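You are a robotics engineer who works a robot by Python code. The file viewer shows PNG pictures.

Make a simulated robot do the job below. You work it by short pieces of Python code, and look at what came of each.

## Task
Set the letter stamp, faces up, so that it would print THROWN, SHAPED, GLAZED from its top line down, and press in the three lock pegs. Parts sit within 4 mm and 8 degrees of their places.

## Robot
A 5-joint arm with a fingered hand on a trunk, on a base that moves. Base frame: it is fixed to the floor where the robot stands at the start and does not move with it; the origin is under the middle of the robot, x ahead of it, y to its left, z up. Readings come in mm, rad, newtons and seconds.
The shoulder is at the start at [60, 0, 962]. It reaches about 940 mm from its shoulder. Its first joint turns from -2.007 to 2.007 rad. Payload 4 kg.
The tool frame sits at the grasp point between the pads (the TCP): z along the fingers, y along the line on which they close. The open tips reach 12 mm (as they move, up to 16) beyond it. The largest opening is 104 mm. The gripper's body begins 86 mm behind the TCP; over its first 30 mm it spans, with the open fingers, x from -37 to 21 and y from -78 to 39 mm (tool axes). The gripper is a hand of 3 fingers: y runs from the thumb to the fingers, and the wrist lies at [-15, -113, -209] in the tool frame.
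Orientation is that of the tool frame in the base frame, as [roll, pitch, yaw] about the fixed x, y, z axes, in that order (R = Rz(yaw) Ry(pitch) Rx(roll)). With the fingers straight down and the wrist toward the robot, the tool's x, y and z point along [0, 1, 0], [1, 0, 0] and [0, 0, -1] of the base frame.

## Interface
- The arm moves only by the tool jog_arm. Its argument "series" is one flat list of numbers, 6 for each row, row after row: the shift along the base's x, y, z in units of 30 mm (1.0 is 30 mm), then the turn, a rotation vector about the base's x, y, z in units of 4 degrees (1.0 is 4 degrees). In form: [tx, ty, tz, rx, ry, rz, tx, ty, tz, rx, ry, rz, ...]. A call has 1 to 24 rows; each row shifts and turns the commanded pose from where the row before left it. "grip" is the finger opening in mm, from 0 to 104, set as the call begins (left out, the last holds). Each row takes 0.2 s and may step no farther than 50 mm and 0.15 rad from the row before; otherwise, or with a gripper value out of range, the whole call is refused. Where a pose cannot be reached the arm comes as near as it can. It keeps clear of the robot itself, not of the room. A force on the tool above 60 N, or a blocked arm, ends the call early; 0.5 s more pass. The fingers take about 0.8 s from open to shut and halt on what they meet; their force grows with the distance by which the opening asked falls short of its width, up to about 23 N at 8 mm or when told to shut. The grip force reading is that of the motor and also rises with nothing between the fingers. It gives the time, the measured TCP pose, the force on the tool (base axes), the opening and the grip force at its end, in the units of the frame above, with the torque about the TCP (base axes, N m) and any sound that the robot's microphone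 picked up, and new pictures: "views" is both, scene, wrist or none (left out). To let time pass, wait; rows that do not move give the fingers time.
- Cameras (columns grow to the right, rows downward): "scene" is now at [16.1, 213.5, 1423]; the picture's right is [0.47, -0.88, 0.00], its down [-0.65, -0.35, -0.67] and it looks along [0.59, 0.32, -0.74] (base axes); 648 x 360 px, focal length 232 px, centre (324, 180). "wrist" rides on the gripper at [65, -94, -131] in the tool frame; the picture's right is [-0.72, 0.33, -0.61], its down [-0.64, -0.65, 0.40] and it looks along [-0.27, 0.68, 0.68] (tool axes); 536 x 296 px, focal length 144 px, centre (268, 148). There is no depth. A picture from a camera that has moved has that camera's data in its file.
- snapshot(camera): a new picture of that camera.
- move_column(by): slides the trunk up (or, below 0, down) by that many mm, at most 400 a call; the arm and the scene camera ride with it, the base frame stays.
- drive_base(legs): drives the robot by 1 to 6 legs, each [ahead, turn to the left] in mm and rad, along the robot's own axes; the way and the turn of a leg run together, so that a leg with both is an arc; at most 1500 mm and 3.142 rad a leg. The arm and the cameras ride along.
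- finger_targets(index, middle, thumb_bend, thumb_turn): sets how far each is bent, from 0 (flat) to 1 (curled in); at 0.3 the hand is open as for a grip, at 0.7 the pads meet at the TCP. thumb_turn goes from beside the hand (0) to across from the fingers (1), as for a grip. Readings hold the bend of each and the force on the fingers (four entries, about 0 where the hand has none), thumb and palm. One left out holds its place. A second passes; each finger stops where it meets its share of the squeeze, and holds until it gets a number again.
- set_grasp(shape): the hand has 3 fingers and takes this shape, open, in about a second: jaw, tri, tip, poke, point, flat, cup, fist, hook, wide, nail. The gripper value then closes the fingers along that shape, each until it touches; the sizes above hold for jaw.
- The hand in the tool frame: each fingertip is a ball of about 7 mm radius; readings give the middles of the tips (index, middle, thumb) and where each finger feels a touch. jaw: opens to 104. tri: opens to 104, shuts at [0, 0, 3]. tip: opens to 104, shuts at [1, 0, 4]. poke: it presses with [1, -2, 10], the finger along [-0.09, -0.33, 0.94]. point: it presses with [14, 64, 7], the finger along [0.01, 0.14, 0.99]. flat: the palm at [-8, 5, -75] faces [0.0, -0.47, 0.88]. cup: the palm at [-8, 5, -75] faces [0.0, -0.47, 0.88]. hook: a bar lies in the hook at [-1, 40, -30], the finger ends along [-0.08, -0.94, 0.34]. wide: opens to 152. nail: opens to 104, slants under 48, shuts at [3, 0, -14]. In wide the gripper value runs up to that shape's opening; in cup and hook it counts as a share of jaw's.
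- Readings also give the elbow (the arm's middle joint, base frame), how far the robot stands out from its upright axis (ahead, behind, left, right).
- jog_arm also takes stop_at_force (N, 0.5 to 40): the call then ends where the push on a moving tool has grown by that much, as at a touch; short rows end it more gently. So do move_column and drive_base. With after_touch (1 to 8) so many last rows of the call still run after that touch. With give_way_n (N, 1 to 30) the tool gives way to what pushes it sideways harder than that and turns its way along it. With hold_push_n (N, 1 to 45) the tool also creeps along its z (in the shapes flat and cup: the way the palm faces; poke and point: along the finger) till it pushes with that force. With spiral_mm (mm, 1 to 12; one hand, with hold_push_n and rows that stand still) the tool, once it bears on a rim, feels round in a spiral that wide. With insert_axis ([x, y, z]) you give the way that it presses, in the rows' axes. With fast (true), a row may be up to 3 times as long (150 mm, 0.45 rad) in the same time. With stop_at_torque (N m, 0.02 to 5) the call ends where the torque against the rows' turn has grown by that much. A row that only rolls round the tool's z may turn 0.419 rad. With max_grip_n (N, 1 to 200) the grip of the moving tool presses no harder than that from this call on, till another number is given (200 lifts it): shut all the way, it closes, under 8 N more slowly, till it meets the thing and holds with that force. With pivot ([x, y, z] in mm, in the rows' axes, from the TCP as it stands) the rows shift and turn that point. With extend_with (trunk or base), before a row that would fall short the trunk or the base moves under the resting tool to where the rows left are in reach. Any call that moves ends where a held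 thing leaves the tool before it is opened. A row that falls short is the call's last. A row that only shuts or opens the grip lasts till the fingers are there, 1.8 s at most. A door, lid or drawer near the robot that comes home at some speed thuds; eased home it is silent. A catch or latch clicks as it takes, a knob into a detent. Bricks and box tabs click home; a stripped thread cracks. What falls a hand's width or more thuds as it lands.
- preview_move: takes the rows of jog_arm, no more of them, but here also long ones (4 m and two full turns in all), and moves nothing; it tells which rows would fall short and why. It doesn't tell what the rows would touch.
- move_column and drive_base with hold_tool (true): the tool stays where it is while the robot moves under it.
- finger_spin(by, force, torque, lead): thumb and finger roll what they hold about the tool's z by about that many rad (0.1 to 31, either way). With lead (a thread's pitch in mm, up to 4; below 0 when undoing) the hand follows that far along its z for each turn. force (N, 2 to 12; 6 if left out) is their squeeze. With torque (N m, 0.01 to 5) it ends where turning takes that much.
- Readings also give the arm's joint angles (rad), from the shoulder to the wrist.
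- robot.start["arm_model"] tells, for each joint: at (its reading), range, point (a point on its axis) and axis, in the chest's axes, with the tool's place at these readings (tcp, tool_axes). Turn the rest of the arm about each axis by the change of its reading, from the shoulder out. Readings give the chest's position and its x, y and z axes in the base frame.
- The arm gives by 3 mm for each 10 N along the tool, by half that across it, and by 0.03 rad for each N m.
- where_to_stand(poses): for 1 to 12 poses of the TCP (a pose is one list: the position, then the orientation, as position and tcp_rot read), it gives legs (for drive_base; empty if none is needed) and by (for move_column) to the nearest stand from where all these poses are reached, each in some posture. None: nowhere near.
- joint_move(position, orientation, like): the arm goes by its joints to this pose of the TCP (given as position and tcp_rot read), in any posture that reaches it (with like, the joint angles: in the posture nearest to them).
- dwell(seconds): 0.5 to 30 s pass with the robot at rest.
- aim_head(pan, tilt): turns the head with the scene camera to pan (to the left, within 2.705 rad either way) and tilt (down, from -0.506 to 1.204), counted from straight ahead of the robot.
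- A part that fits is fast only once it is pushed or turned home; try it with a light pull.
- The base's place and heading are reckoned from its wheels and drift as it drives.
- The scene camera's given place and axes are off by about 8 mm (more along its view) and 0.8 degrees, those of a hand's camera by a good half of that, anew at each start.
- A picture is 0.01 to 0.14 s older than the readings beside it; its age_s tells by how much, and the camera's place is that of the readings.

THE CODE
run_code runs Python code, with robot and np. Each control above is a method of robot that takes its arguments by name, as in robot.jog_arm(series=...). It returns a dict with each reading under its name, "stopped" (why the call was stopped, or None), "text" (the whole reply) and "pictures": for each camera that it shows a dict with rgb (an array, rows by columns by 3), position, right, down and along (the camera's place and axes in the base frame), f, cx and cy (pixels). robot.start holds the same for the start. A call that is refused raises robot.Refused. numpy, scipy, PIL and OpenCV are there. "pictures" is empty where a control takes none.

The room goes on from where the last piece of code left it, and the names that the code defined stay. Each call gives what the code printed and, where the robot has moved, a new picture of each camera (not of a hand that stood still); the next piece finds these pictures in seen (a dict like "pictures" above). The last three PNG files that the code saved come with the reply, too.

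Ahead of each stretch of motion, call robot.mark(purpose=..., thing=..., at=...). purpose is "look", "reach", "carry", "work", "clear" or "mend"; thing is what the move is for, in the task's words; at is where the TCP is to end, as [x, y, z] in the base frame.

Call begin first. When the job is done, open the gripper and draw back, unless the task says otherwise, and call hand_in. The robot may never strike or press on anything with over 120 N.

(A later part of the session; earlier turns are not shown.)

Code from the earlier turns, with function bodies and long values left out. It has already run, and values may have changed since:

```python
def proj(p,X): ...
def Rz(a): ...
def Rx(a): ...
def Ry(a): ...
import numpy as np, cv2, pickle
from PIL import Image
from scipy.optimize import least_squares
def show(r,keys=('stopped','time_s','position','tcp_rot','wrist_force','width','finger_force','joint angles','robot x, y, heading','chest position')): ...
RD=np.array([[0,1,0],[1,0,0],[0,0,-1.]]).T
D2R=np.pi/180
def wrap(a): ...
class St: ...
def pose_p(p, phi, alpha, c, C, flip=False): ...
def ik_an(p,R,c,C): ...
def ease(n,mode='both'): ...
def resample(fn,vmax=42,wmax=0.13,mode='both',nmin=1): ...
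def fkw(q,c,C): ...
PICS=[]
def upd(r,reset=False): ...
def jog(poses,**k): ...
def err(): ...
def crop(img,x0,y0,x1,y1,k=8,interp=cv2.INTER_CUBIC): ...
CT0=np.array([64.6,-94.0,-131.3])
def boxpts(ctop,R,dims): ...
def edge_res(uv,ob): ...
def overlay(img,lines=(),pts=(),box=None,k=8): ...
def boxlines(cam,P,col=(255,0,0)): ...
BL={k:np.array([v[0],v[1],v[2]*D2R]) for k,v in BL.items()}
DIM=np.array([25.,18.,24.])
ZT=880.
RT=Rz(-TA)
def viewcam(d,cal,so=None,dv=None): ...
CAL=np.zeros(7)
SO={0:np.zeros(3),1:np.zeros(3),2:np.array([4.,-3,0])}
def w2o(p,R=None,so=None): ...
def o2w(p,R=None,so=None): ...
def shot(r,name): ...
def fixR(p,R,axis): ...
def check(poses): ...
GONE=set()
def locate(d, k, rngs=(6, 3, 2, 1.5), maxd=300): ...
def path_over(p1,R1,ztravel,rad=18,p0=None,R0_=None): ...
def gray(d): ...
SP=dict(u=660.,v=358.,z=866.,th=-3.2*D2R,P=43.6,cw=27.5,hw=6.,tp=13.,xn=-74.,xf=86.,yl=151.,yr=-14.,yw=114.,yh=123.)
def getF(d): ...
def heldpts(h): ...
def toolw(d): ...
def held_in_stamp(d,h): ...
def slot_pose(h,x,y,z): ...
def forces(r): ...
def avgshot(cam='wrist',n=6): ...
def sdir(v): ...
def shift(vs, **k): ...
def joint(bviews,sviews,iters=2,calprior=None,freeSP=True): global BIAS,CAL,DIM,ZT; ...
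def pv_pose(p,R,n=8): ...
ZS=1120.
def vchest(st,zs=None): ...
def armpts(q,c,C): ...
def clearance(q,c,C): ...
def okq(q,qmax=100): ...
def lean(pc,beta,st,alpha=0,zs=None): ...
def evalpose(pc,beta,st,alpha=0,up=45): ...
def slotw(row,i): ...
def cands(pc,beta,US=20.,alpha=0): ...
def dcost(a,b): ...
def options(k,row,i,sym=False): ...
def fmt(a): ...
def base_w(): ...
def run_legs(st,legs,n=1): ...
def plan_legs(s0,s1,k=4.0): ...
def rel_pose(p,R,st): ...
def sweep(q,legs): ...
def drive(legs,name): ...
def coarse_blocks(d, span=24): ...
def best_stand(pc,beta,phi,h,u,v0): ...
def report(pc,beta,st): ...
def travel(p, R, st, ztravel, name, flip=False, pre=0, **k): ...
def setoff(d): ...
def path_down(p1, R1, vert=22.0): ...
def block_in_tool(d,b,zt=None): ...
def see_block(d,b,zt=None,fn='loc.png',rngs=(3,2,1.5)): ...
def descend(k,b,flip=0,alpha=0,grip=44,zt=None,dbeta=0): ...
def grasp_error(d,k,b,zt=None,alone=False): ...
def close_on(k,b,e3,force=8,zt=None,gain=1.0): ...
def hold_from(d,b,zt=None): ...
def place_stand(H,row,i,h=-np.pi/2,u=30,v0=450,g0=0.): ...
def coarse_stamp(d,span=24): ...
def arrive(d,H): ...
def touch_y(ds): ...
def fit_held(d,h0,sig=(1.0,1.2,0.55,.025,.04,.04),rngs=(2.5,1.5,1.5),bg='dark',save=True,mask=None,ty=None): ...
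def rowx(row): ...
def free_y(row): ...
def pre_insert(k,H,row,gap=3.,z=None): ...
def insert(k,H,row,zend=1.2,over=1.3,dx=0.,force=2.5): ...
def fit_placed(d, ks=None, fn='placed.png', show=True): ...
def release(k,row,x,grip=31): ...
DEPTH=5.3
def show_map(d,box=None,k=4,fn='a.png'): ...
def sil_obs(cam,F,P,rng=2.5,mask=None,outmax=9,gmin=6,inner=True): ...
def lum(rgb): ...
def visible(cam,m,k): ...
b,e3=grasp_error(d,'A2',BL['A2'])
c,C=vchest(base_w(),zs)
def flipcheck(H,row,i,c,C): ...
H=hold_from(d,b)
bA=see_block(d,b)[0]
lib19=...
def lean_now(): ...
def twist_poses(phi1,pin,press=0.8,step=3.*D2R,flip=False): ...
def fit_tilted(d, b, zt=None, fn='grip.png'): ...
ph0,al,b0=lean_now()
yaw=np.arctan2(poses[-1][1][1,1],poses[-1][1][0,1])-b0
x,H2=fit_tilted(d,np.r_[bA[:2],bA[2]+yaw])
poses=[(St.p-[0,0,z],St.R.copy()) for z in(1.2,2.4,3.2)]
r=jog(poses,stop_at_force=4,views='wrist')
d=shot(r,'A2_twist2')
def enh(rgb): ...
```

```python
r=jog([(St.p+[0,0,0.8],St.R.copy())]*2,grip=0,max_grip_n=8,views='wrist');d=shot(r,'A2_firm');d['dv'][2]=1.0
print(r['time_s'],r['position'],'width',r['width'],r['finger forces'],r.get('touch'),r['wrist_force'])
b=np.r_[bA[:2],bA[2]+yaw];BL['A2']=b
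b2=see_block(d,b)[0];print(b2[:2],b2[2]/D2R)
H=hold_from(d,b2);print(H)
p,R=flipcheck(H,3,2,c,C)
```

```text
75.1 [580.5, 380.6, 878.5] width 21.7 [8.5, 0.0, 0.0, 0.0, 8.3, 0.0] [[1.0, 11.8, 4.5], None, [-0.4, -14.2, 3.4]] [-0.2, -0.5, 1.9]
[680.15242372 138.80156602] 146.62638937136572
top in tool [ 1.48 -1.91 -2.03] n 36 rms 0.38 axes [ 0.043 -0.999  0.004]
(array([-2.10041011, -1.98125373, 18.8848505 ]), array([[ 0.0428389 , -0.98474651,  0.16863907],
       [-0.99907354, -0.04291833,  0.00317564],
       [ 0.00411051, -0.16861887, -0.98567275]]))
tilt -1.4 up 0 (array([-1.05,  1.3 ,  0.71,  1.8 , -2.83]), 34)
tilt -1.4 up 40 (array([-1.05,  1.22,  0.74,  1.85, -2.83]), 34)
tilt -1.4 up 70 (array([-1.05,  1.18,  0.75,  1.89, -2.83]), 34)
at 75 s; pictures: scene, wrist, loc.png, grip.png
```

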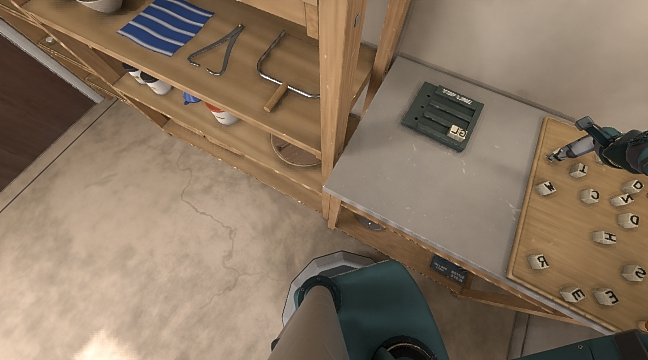

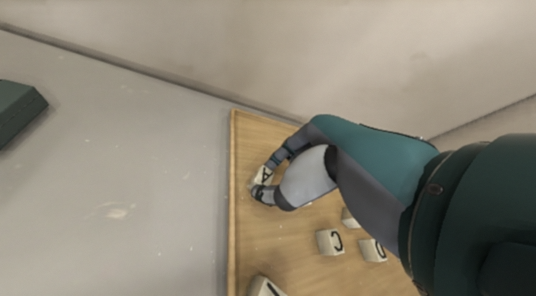

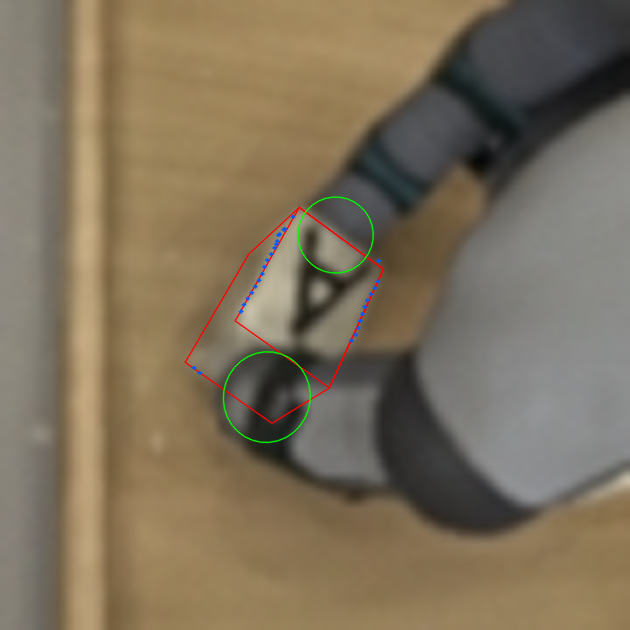

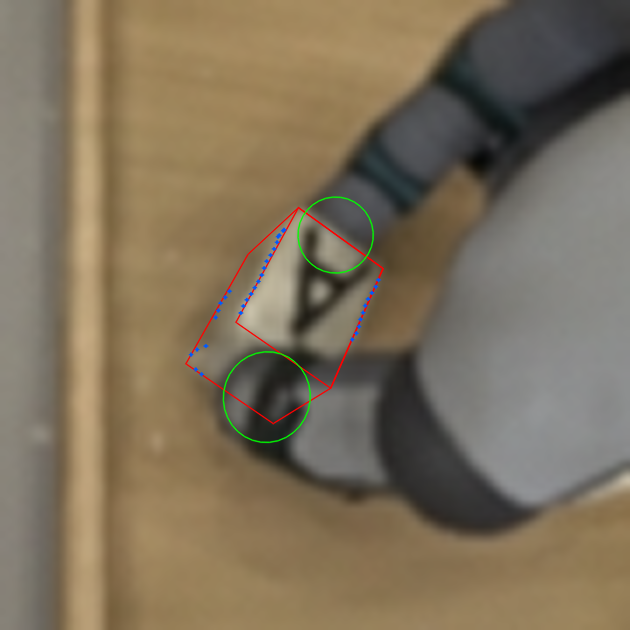

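```python
lib20=r'''
def path_check(poses,H=None):
    c,C=o2w(St.c,St.C);out=[]
    for p,R in poses:
        q=ik_an(p,R,St.c,St.C);pts=np.array([[0,20,11],[0,-20,11],[-9,41,-12],[0,36,9],[0,-36,9],CT0+[15,0,20]],float)
        if H is not None: pts=np.r_[pts,heldpts(H)]
        out.append((clearance(q,c,C),(p+pts@R.T)[:,2].min(),*o2w(p)[:2],*q))
    return np.array(out)
def path_turnover(p1,R1,lift=0.,lead=0.):
    # joint-wise turn of the wrist; the TCP keeps to a gentle line, raised by lift mid way
    p0=St.p.copy();q0=ik_an(p0,St.R,St.c,St.C);q1=ik_an(p1,R1,St.c,St.C);e0=q0[1:4].sum();e1=q1[1:4].sum()
    last=[q0.copy()]
    def fn(t):
        s_=np.clip((t-lead)/(1-lead),0,1)
        if lead: s_=s_*s_*(3-2*s_)*.5+.5*s_
        p=p0+(p1-p0)*s_+[0,0,lift*np.sin(np.pi*t**(.6 if lead else 1))];e=e0+(e1-e0)*s_;ro=q0[4]+(q1[4]-q0[4])*s_
        g=(q0+(q1-q0)*s_)[:3];mk=lambda x:np.r_[x,e-x[1]-x[2],ro]
        o=least_squares(lambda x:fkw(mk(x),St.c,St.C)[0]-p,g,method='lm')
        return fkw(mk(o.x),St.c,St.C)
    return fn
'''
open('lib20.py','w').write(lib20);exec(lib20)
GONE.add('A2')
robot.mark(purpose='carry',thing='letter A',at=w2o(p).round().tolist())
r=robot.move_column(by=180);upd(r,True);show(r);print(r.get('touch'))
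St.off=np.zeros(3)
p1,R1,g=slot_pose(H,rowx(3),free_y(3)+9.5+5,36);print(g/D2R)
poses=resample(path_turnover(p1,R1),vmax=40,wmax=0.135);A=path_check(poses,H);print(len(poses));print(A.round(2)[::2])
print(check(poses))
```

```text
{'stopped': None, 'time_s': 77.8, 'position': [579.8, 380.9, 1056.6], 'tcp_rot': [3.138, -0.169, 1.427], 'wrist_force': [-0.2, -0.1, 0.4], 'width': 20.2, 'finger_force': 7.6, 'joint angles': [-0.506, 0.483, 0.0, 1.682, 0.0, 0.309, 0.276], 'robot x, y, heading': [-100.5, 330.3, -0.436], 'chest position': [-98.6, 333.2, 1145.1]}
[[0.5, 11.5, 3.5], None, [-0.5, -14.0, 3.1]]
-2.0727176228079256
32
[[  92.87 1036.91  679.56  137.04   -0.51    0.49    1.67    0.33    0.25]
 [  89.72 1029.77  676.71  149.21   -0.54    0.51    1.63    0.4     0.11]
 [  86.87 1018.86  672.21  168.44   -0.58    0.54    1.57    0.52   -0.1 ]
 [  87.16 1008.56  667.77  187.45   -0.62    0.59    1.51    0.64   -0.31]
 [  90.83  998.84  663.36  206.29   -0.66    0.63    1.45    0.74   -0.52]
 [  97.81  989.58  658.99  225.     -0.7     0.68    1.39    0.85   -0.73]
 [ 101.63  978.05  654.62  243.67   -0.75    0.72    1.34    0.94   -0.93]
 [  96.36  967.34  650.25  262.34   -0.79    0.76    1.29    1.04   -1.14]
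 [  86.53  957.59  645.87  281.07   -0.83    0.81    1.24    1.13   -1.35]
 [  78.21  948.89  641.46  299.93   -0.87    0.85    1.2     1.22   -1.56]
 [  70.93  941.25  637.01  318.95   -0.91    0.9     1.15    1.32   -1.77]
 [  64.11  934.57  632.52  338.19   -0.95    0.95    1.09    1.42   -1.98]
 [  57.18  926.89  627.96  357.68   -0.98    1.01    1.02    1.52   -2.2 ]
 [  49.62  917.98  623.34  377.43   -1.01    1.08    0.94    1.63   -2.42]
 [  41.01  909.66  618.65  397.46   -1.04    1.16    0.82    1.76   -2.64]
 [  35.01  904.79  615.7   410.11   -1.06    1.23    0.73    1.85   -2.78]]
True
at 78 s; pictures: scene, wrist
```

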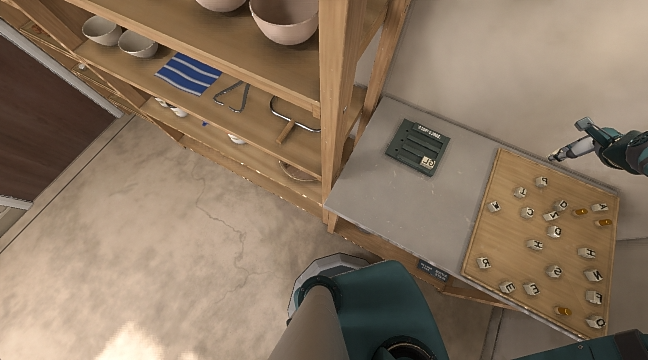

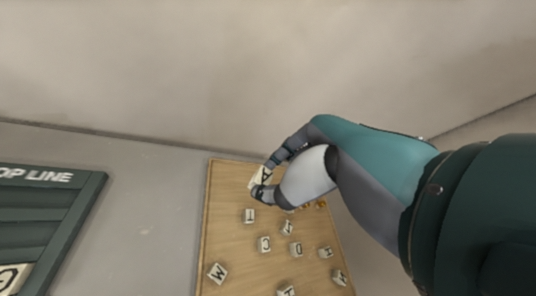

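```python
poses=resample(path_turnover(p1,R1),vmax=40,wmax=0.195);print(len(poses))
assert len(poses)<=24 and check(poses)
r=jog(poses,fast=True,views='both');err();show(r)
d=shot(r,'A2_above');arrive(d,H)
Image.fromarray(crop(d['pics']['wrist']['rgb'],130,60,330,260,6)).save('a.png')
```

```text
23
read-cmd [-1.5  3.6 -0.3] [ 0.0028 -0.0001  0.0035] fk-cmd [-0.2  0.1 -0.4] [ 0.0016 -0.0002  0.0017]
{'stopped': None, 'time_s': 83.0, 'position': [414.8, 615.8, 922.8], 'tcp_rot': [3.138, -0.203, -1.199], 'wrist_force': [0.5, 0.5, 0.3], 'width': 20.0, 'finger_force': 8.4, 'joint angles': [-1.063, 1.239, 0.0, 0.71, 0.0, 1.869, -2.812], 'robot x, y, heading': [-100.5, 330.3, -0.436], 'chest position': [-98.7, 333.3, 1145.1]}
coarse [11.1 -1.5  1.5]
offset [ 0.4724 -3.896  -0.007 ] was [ 3.306  -4.7795 -0.0041] dz -0.55 rms 0.28 edges 11 holes 1
touch [[0.9, 12.5, 3.5], None, [0.3, -13.3, 2.9]] width 20.0
held at [-44.5  54.2  35.5] [-2.  -0.1 -0. ]
at 83 s; pictures: scene, wrist, stamp.png, a.png
```

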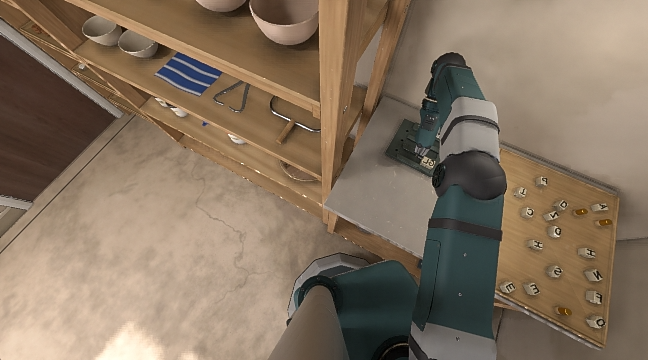

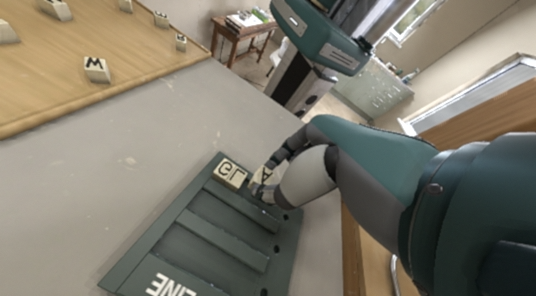

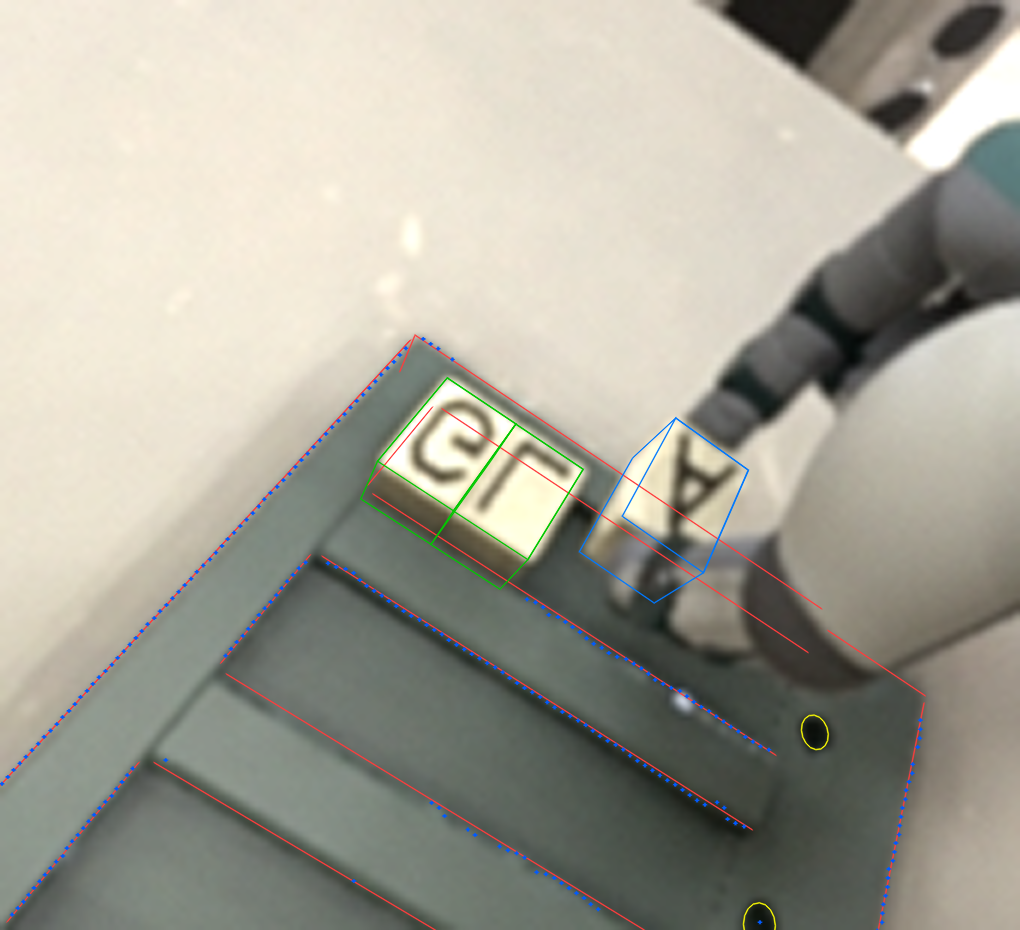

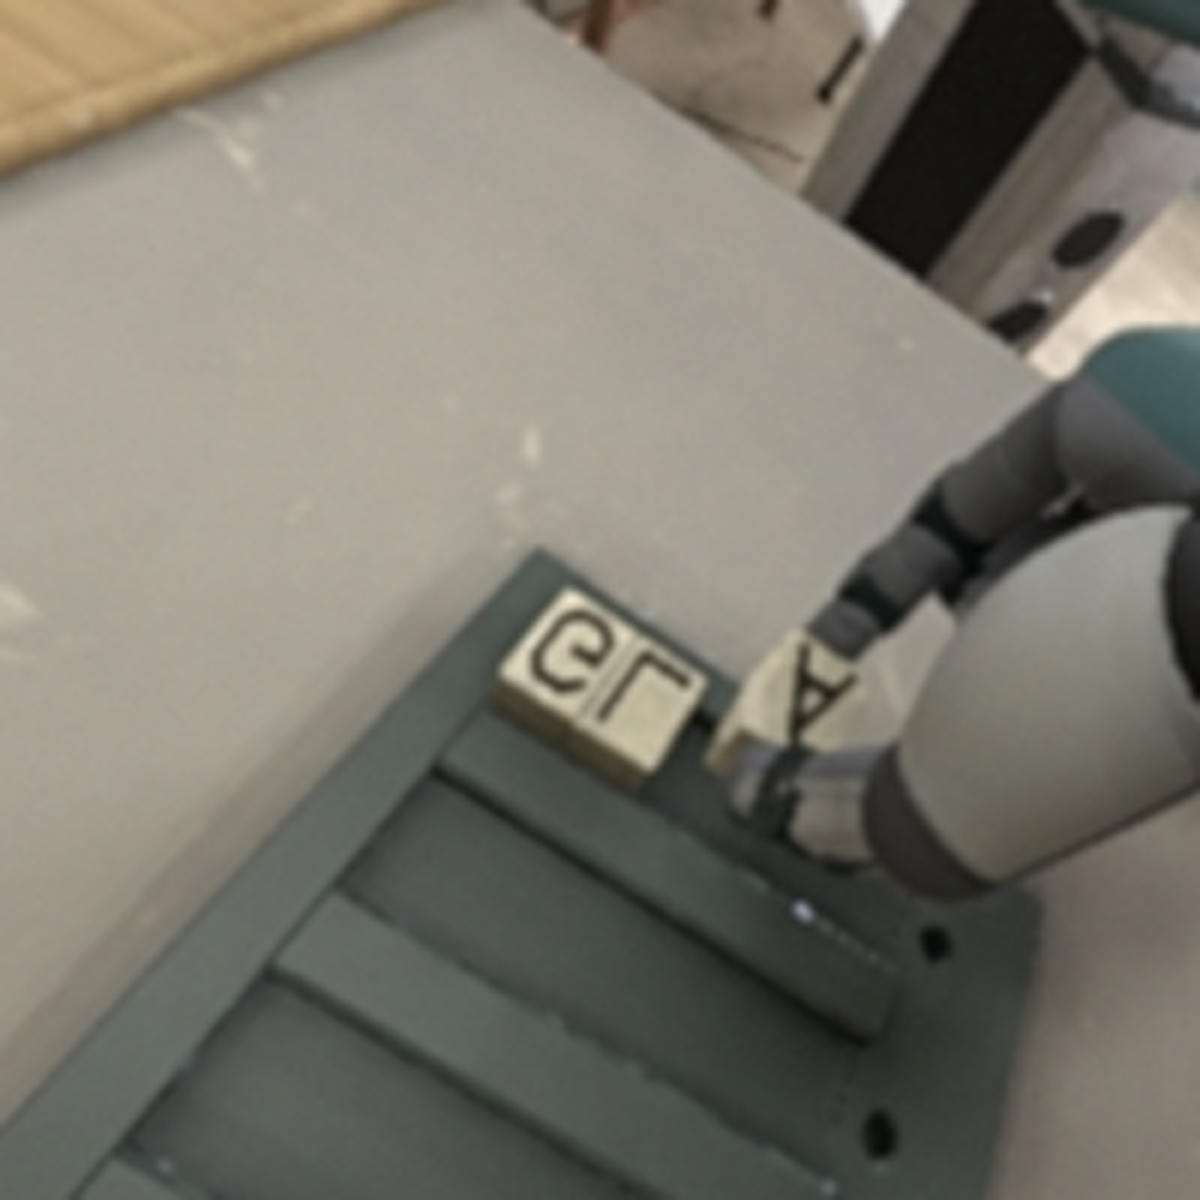

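```python
H0=H
d=pre_insert('A2',H,3,gap=3.5)
H=fit_held(d,H0,ty=touch_y(PICS[-3:]));print(held_in_stamp(d,H))
```

```text
read-cmd [ 0.2  0.4 -0.4] [-0.0009 -0.0004 -0.0047] fk-cmd [ 0.3 -1.3  0.6] [-0.0002  0.0001 -0.0024]
offset [-0.5122 -3.3851 -0.0074] was [ 0.4724 -3.896  -0.007 ] dz -0.4 rms 0.31 edges 9 holes 1
held at [-44.   50.9  10.8] [-1.8 -0.  -0.2] aim -43.8 50.9 F [ 0.92  0.53 -0.3 ] [[0.2, 11.5, 4.3], None, [0.3, -14.2, 3.1]]
held shift [-0.1   0.72  0.33] turn deg [ 0.5 -1.9  1.1] bias 0.24 n 12 rms 0.13 bottom [-2.73 -1.47 19.12] touch y [-0.98  0.33]
(array([-44.56312577,  51.46682082,  10.49224919]), array([ 0.09179092, -0.65727719, -1.20775772]))
at 84 s; pictures: scene, wrist, stamp.png, held.png
```

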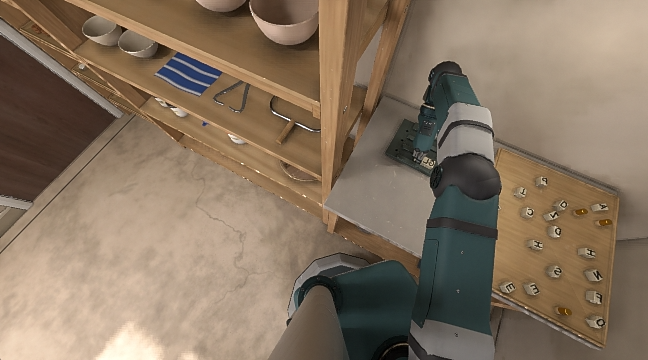

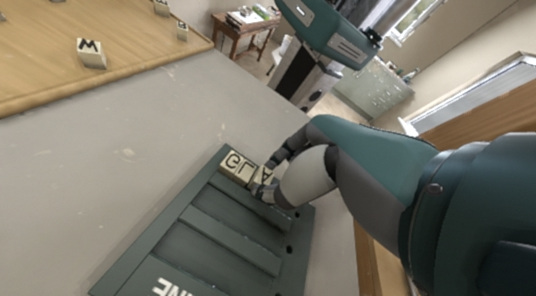

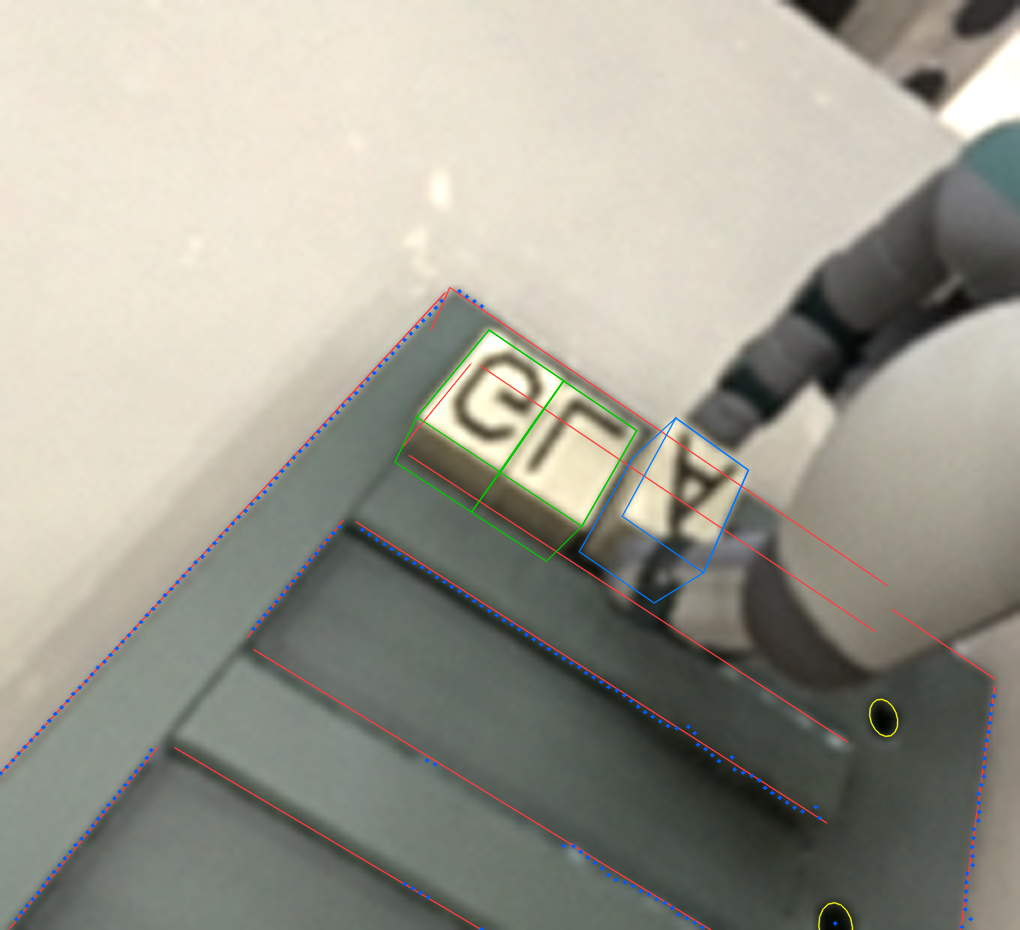

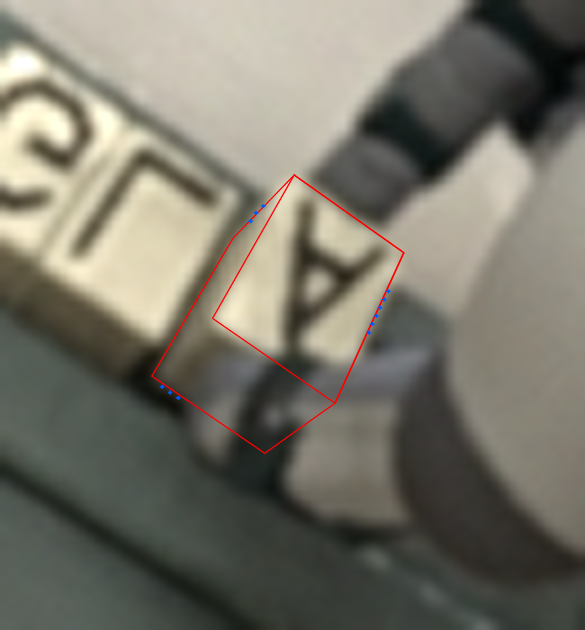

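```python
d,x=insert('A2',H,3,dx=0.6,over=1.5)
```

```text
!! stopped in row 7: the force on the tool changed by as much as was asked; the commanded pose now lies on the row's line, as far along as the tool got ["stopped in row 7: the force on the tool changed by as much as was asked; the commanded pose now lies on the row's line, as far along as the tool got"]
offset [-0.175  -2.8742 -0.0069] was [-0.5122 -3.3851 -0.0074] dz -0.23 rms 0.29 edges 10 holes 2
rows 7 held at [-43.5  46.9   1.3] [ 1.7 -0.3  0.2] aim -43.2 47.8 F [-0.33  2.75  1.  ] [8.1, 0.1, 0.1, 0.0, 7.7, 0.0] [[-0.1, 11.8, 4.6], None, [-1.1, -14.0, 2.0]]
at 86 s; pictures: scene, wrist, stamp.png
```

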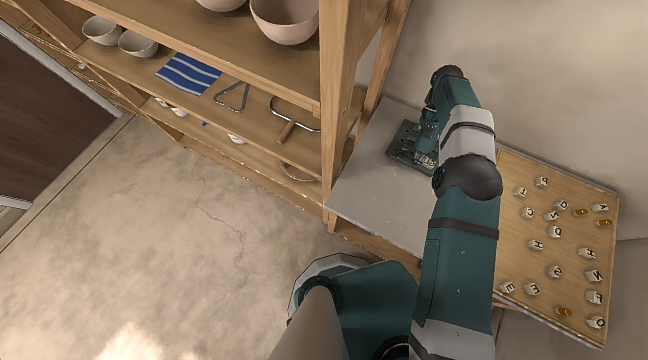

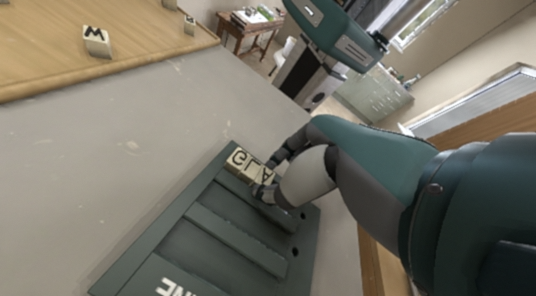

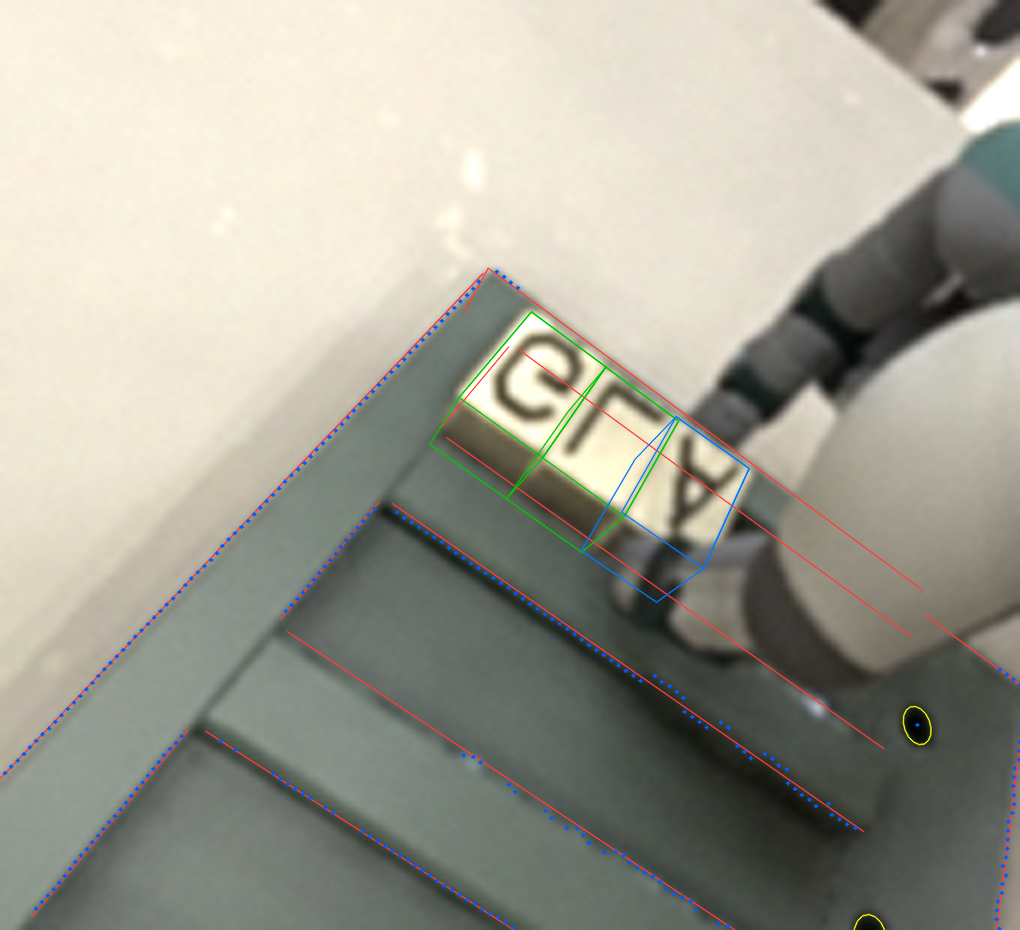

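```python
d=release('A2',3,x)
fit_placed(d)
def pairs(k,row,i,s0,sym=False,us=33.,hs=(-90,-80,-70,-60,-50,-40),top=6,dtol=1.5,nxt=None):
    global ZS
    ZS=St.c[2];b=BL[k];out=[]
    def cn(pc,beta):
        o=[]
        for st in [tuple(s0)]+[(us,v,h*D2R) for h in hs for v in np.arange(-130,860,15.)]:
            e=evalpose(pc,beta,st)
            if e is not None and e[2]>15 and abs(e[0])<33*D2R: o.append((st,*e))
        return o
    def dc(a,b):
        if abs(a[1]-b[1])<1 and abs(a[0]-b[0])<1: return abs(a[2]-b[2])/.4+(2 if abs(a[2]-b[2])>.01 else 0)
        return 2+abs(a[1]-b[1])/200+(abs(a[2]+np.pi/2)+abs(b[2]+np.pi/2))/.4
    for fp in(0,1):
        A=cn(np.r_[b[:2],ZT-5],b[2]+fp*np.pi)
        for fs in((0,1) if sym else (0,)):
            B=cn(slotw(row,i),SP['th']+(fp+fs)*np.pi)
            for a in A:
                for c_ in B:
                    if abs(a[1]-c_[1])<dtol*D2R:
                        cost=dc(s0,a[0])+dc(a[0],c_[0])+abs(c_[0][2]+np.pi/2)/.8+3*(a[1]/(25*D2R))**4+sum(3*(abs(x[2][4])>1.5)+8*max(0,.75-x[2][2])+max(0,40-x[3])/10 for x in(a,c_))+abs(a[1]-c_[1])/D2R*.2
                        out.append((cost,a,c_,fp,fs))
    out.sort(key=lambda o:o[0])
    for o in out[:top]: print('%.1f'%o[0],fmt(o[1]),'|',fmt(o[2]),o[3:])
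    return out
print(base_w()/[1,1,D2R]);o=pairs('Z',3,3,base_w(),True,dtol=8,top=10)
```

```text
{'stopped': None, 'time_s': 88.3, 'width': 30.9, 'wrist_force': [0.9, 0.2, -0.1]}
offset [ 0.4235 -2.4865 -0.0058] was [-0.175  -2.8742 -0.0069] dz -0.11 rms 0.3 edges 11 holes 1
A2 at [-43.3  49.6] 0.2 n 16 was [-43.8  47.4]
G at [-44.1  10. ] 0.6 n 27 was [-43.8   9.4]
L at [-43.8  28.4] 0.0 n 0 was [-43.8  28.4]
A2 at [-43.3  49.6] 0.2 n 16 was [-43.8  47.4]
[ 32.29596382 346.98386343 -46.69635761]
1.3 st(32,347,-47) phi 8 q [-0.26  0.84  1.66 -0.01  0.24] clr 149 | st(32,347,-47) phi 10 q [-0.99  0.67  1.99 -0.19  0.29] clr 118 (0, 0)
4.1 st(33,365,-90) phi 10 q [-1.04  0.91  1.5   0.07  0.28] clr 150 | st(33,365,-90) phi 10 q [-1.73  0.74  1.84 -0.1   0.27] clr 116 (0, 0)
4.1 st(32,347,-47) phi 8 q [-0.26  0.84  1.66 -0.01  0.24] clr 149 | st(33,380,-90) phi 8 q [-1.71  0.73  1.85 -0.1   0.24] clr 113 (0, 0)
4.2 st(33,380,-90) phi 9 q [-1.02  0.93  1.46  0.09  0.25] clr 149 | st(33,380,-90) phi 8 q [-1.71  0.73  1.85 -0.1   0.24] clr 113 (0, 0)
4.2 st(32,347,-47) phi 8 q [-0.26  0.84  1.66 -0.01  0.24] clr 149 | st(33,365,-90) phi 10 q [-1.73  0.74  1.84 -0.1   0.27] clr 116 (0, 0)
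4.3 st(33,395,-90) phi 8 q [-1.    0.95  1.42  0.12  0.23] clr 149 | st(33,395,-90) phi 7 q [-1.68  0.73  1.85 -0.1   0.21] clr 111 (0, 0)
4.4 st(32,347,-47) phi 8 q [-0.26  0.84  1.66 -0.01  0.24] clr 149 | st(33,395,-90) phi 7 q [-1.68  0.73  1.85 -0.1   0.21] clr 111 (0, 0)
4.4 st(33,410,-90) phi 7 q [-0.99  0.97  1.37  0.14  0.21] clr 148 | st(33,410,-90) phi 6 q [-1.66  0.72  1.86 -0.09  0.18] clr 108 (0, 0)
4.5 st(33,425,-90) phi 7 q [-0.97  0.99  1.33  0.17  0.19] clr 148 | st(33,425,-90) phi 5 q [-1.64  0.72  1.86 -0.09  0.15] clr 106 (0, 0)
4.7 st(32,347,-47) phi 8 q [-0.26  0.84  1.66 -0.01  0.24] clr 149 | st(33,410,-90) phi 6 q [-1.66  0.72  1.86 -0.09  0.18] clr 108 (0, 0)
at 88 s; pictures: scene, wrist, placed.png
```

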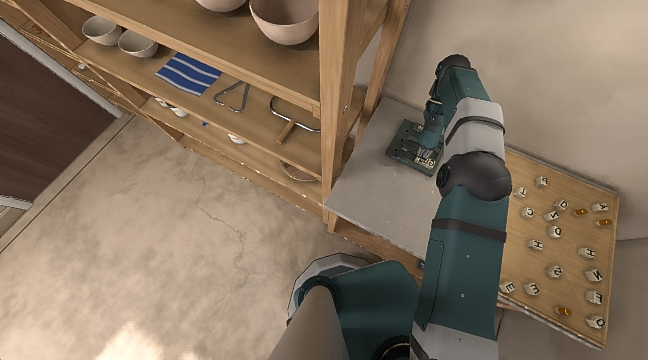

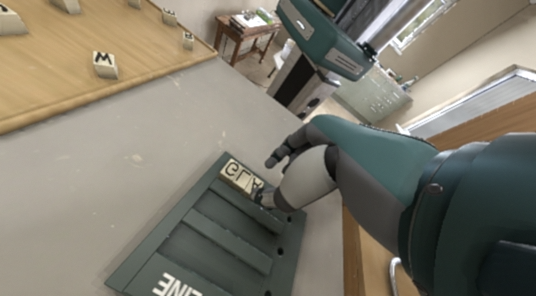

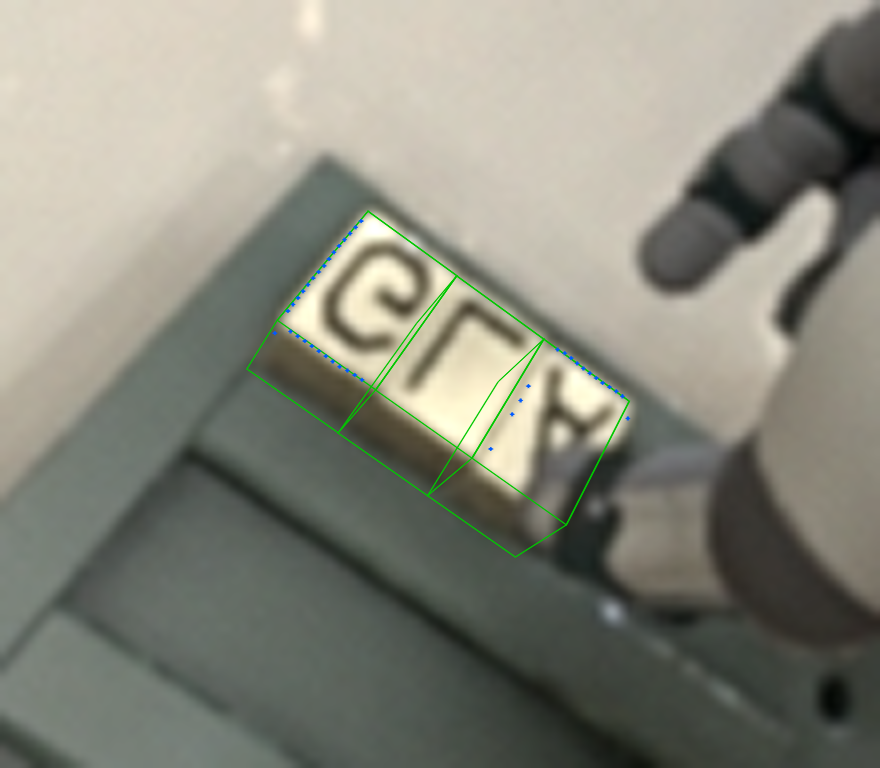

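```python
lib21=r'''
PEGS={'p1':np.array([683.,-88.]),'p2':np.array([682.,-158.]),'p3':np.array([381.,-85.])}
def finger_room(k,p,R,grip):
    hw=(grip+15.5)/2;sl=np.tan(np.radians(14+(44-grip)*.4));S=[]
    for z in(0,5,10,15,22):
        S+=[(0.5,hw-.5+z*sl*.8,4-z,7+z*.08),(0,-hw-.5-z*sl,3-z,7.3+z*.12)]
    S+=[(-9,30,-21,9.5),(-9,15,-22,8.5)]
    S=np.array(S);X=p+S[:,:3]@R.T;out=[]
    for j,b_ in BL.items():
        if j in GONE or j==k: continue
        L=(X-np.r_[b_[:2],ZT+1.5-11.5])@Rz(b_[2]);dd=np.linalg.norm(np.maximum(np.abs(L)-[13,9.5,11.5],0),axis=1)-S[:,3];out.append((dd.min(),j))
    for j,c_ in PEGS.items():
        dd=np.hypot(np.maximum(np.linalg.norm(X[:,:2]-c_,axis=1)-8,0),np.maximum(X[:,2]-900,0))-S[:,3];out.append((dd.min(),j))
    return [(round(float(a),1),j) for a,j in sorted(out)[:3]]
def hover_pose(k,b,flip=0,up=48,dbeta=0,zt=None):
    zt=ZT if zt is None else zt
    pc=np.r_[b[:2],zt-DEPTH];p,R,ph=lean(pc,b[2]+flip*np.pi+dbeta,base_w(),zs=St.c[2])
    print('lean',round(ph/D2R,1),'room',{g:finger_room(k,p,R,g) for g in(36,44)})
    ph_=p-R[:,2]*up/abs(R[2,2]) if ph>0 else p+[0,0,up]
    po,Ro=w2o(ph_,R);return po,fixR(po,Ro,Ro[:,1])
'''
open('lib21.py','w').write(lib21);exec(lib21)
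p1,R1=hover_pose('Z',BL['Z'])
robot.mark(purpose='reach',thing='letter Z',at=w2o(np.r_[BL['Z'][:2],ZT-1]).round().tolist())
poses=resample(path_turnover(p1,R1,lift=15),vmax=45,wmax=0.2);A=path_check(poses);print(len(poses),A[:,0].min(),A[:,1].min())
assert len(poses)<=24 and check(poses) and A[:,0].min()>20 and A[:,1].min()>905
r=jog(poses,fast=True,grip=38,views='wrist');err();d=shot(r,'Z_hover')
bZ=locate(d,'Z');show_map(d)
```

```text
lean 8.4 room {36: [(4.9, 'D1'), (19.1, 'D2'), (29.9, 'C')], 44: [(1.9, 'D1'), (20.6, 'D2'), (27.9, 'C')]}
24 35.65352360117197 909.0966990564044
read-cmd [-0.1  1.1  1.7] [ 0.0005 -0.0029 -0.0038] fk-cmd [-0.2 -0.9  1.8] [ 0.0012 -0.0013 -0.0031]
stand offset [ 2.528  -3.2802 -0.0068] dz -0.13 rms 0.4 ['P', 'T', 'D1', 'Z', 'C', 'D2', 'H1', 'H2']
Z fit [628.8 -15.3] -41.2 n 60 rms 0.32 map [628.4 -15.5] -43.0
at 94 s; pictures: scene, wrist, loc.png, a.png
```

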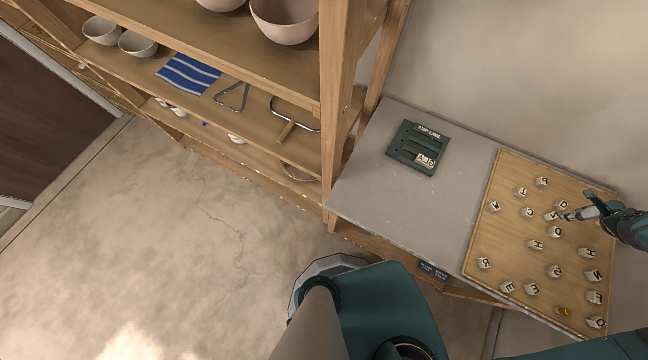

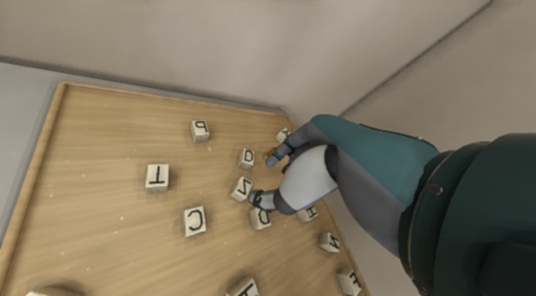

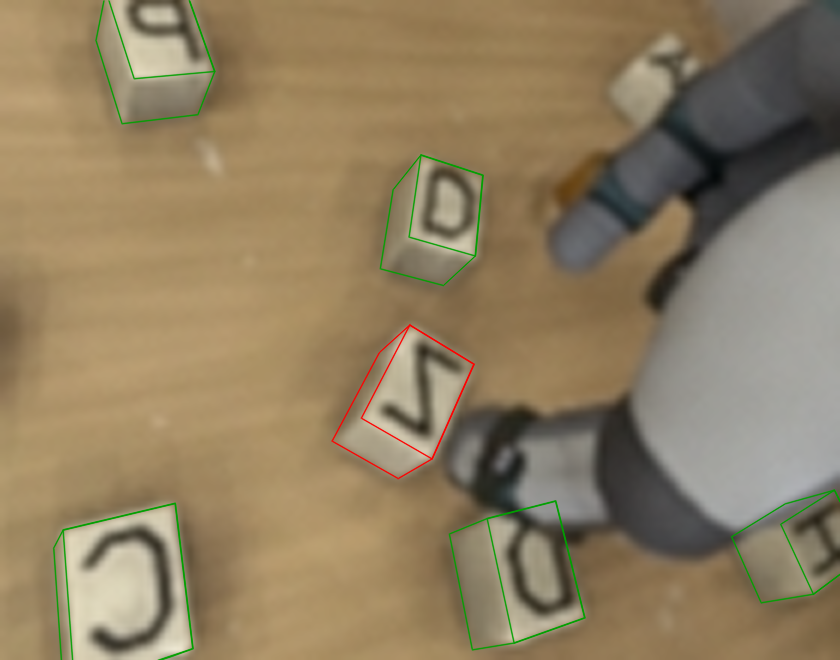

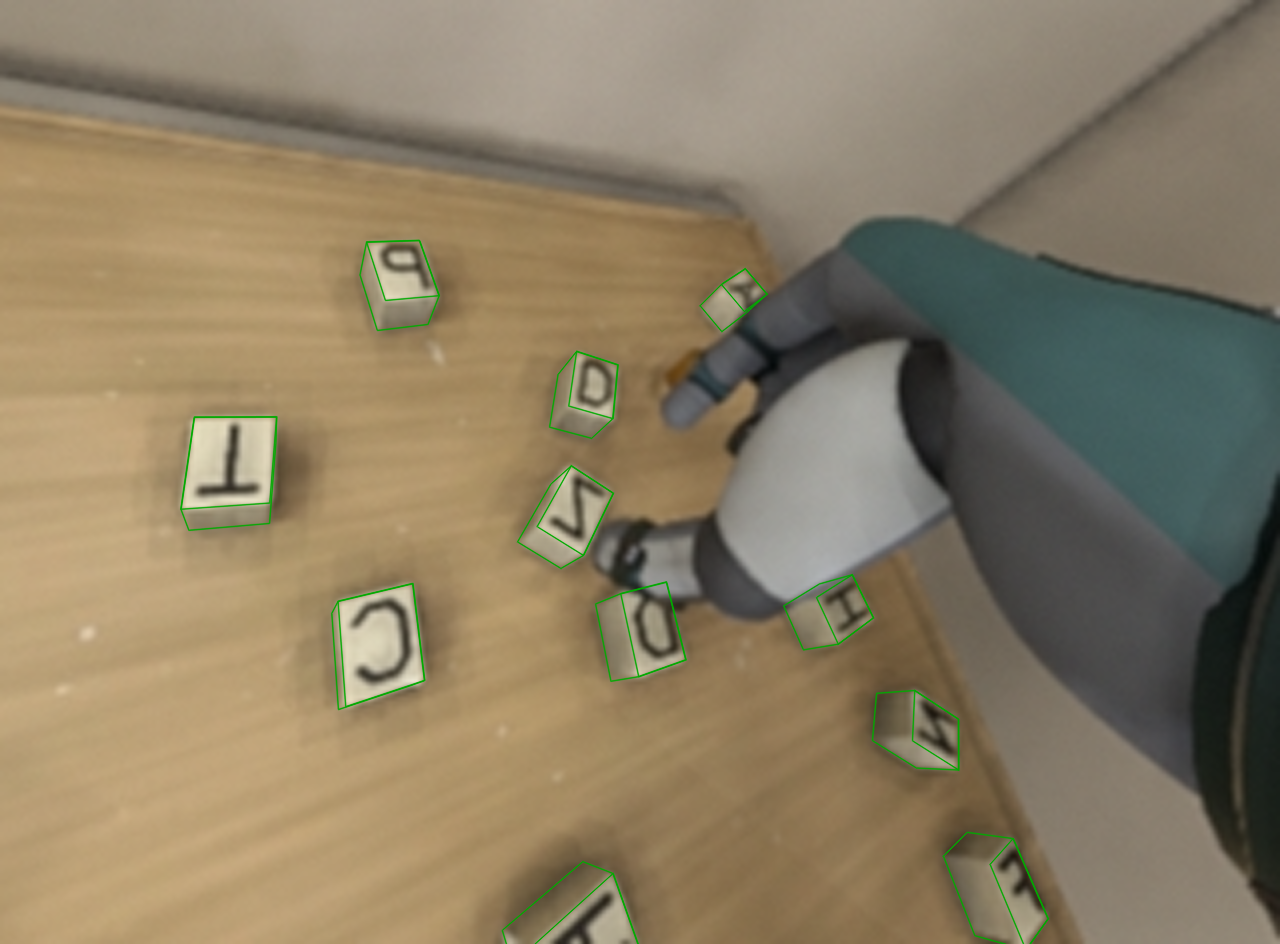

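```python
lib22=r'''
def close_on(k,b,e3,force=8,zt=None,gain=.9):
    e=RT.T@e3*gain;p=St.p+e;poses=[(p,fixR(p,St.R,St.R[:,1]))]
    if np.linalg.norm(e)<0.9: poses=[(St.p.copy(),St.R.copy())]
    else: poses=poses*3
    dz=PICS[-1]['dv'][2]
    r=jog(poses,grip=0,max_grip_n=force,views='wrist')
    if not r.get('touch') or min(r['finger forces'][0],r['finger forces'][4])<.6*force: r=upd(robot.jog_arm(series=[0]*6,grip=0,views='wrist'))
    d=shot(r,k+'_grip');d['dv'][2]=.7*dz
    print('t',r['time_s'],'width',r['width'],'forces',r['finger forces'],'touch',r.get('touch'),'F',r['wrist_force'])
    return d
def hold_from(d,b,zt=None):
    b2,n,e=see_block(d,b,zt,'grip.png');b2=b2.copy();dy=wrap(b2[2]-b[2]);b2[2]=b[2]+.5*dy
    top,Rb=block_in_tool(d,b2,zt)
    print('top in tool',top.round(2),'n',n,'rms',round(e,2),'yaw change',round(dy/D2R,1),'axis',Rb[:,0].round(3))
    return (top+Rb@[0,0,-DIM[2]],Rb)
def tilt_here(H,row,i):
    St.off=np.zeros(3);p,R,g=slot_pose(H,rowx(row),9.5+19*i,0);q=ik_an(p,R,St.c,St.C)
    print('tilt at place',round(g/D2R,1),'q',None if q is None else (q.round(2),round(clearance(q,*o2w(St.c,St.C)))));return g
def carry(k,H,row,z=36):
    GONE.add(k);St.off=np.zeros(3)
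    p1,R1,g=slot_pose(H,rowx(row),free_y(row)+9.5+5,z)
    robot.mark(purpose='carry',thing='letter '+k[0],at=(p1-[0,0,z]).round().tolist())
    poses=resample(path_over(p1,R1,p1[2]+8,rad=14),vmax=42);A=path_check(poses,H)
    assert check(poses) and A[:,0].min()>15
    r=jog(poses,views='wrist');assert r['stopped'] is None
    d=shot(r,k+'_above');arrive(d,H);return d
'''
open('lib22.py','w').write(lib22);exec(lib22)
BL['Z']=bZ
d=descend('Z',bZ,grip=36)
b,e3=grasp_error(d,'Z',bZ)
```

```text
read-cmd [-0.9  0.7 -1. ] [-0.002  -0.002  -0.0056] fk-cmd [ 0.1 -2.2 -0.1] [-0.0007 -0.0029 -0.003 ]
stand offset [ 2.9753 -3.3783 -0.0059] dz 0.32 rms 0.38 ['P', 'T', 'D1', 'Z', 'C', 'H2']
Z fit [629.  -15.6] -40.7 n 48 rms 0.72 map [628.8 -15.3] -41.2
pinch error (along, across, up) [-0.2   0.2  -0.52] yaw -0.5 n 48 rms 0.67
at 95 s; pictures: scene, wrist, loc.png
```

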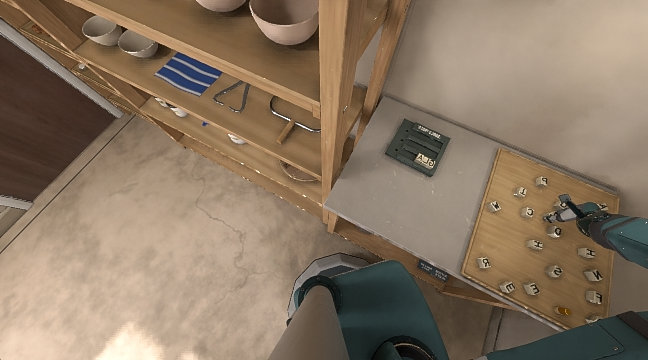

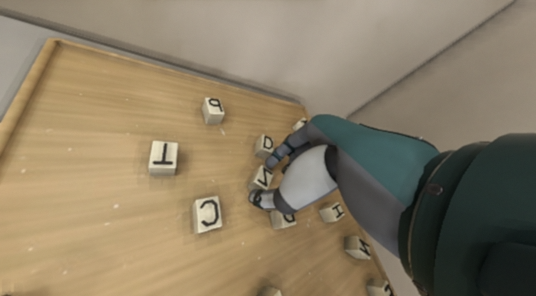

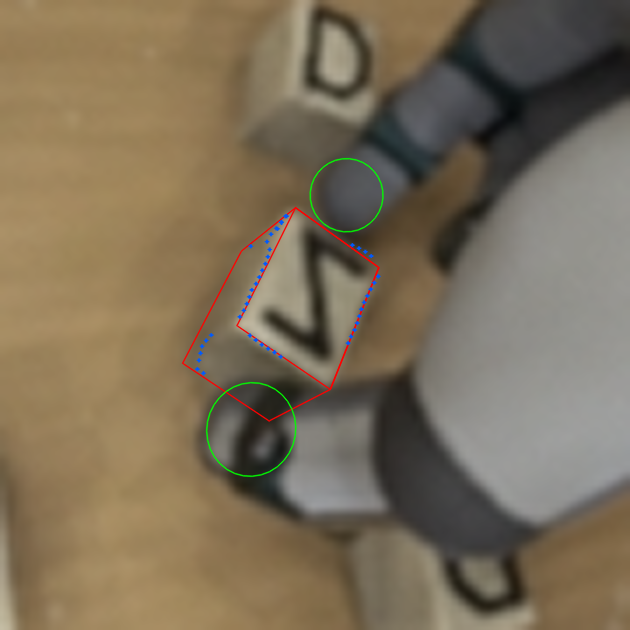

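```python
d=close_on('Z',b,e3);H0=hold_from(d,b);g=tilt_here(H0,3,3)
assert d['r'].get('touch') and abs(g)<5*D2R
d=carry('Z',H0,3)
H=fit_held(d,H0,ty=touch_y(PICS[-2:]))
fit_placed(d,['A2'],show=False)
```

```text
t 96.1 width 23.3 forces [6.6, 0.0, 0.1, 0.0, 6.5, 0.0] touch [[-0.1, 12.0, 3.1], None, [-0.1, -13.5, 3.2]] F [0.0, 0.2, -0.1]
top in tool [  1.   -13.37  -1.55] n 19 rms 0.45 yaw change 3.1 axis [0.019 1.    0.005]
tilt at place 3.8 q (array([-0.98,  0.68,  1.97, -0.18,  0.31]), 119)
coarse [9.6 0.  0. ]
offset [ 1.9725 -3.5828 -0.0035] was [ 2.9753 -3.3783 -0.0059] dz -0.57 rms 0.35 edges 11 holes 3
touch [[-0.1, 12.1, 4.2], None, [-0.1, -14.1, 3.4]] width 22.4
held at [-43.6  70.   34.7] [ 4.  -0.2  0.2]
held shift [ 0.4  11.43  0.05] turn deg [-0.2 -0.9  0.8] bias 0.25 n 33 rms 0.15 bottom [-1.45 -1.96 19.53] touch y [-0.88  0.38]
A2 at [-42.3  47.5] 0.6 n 13 was [-43.8  47.4]
at 100 s; pictures: scene, wrist, grip.png, stamp.png, held.png
```

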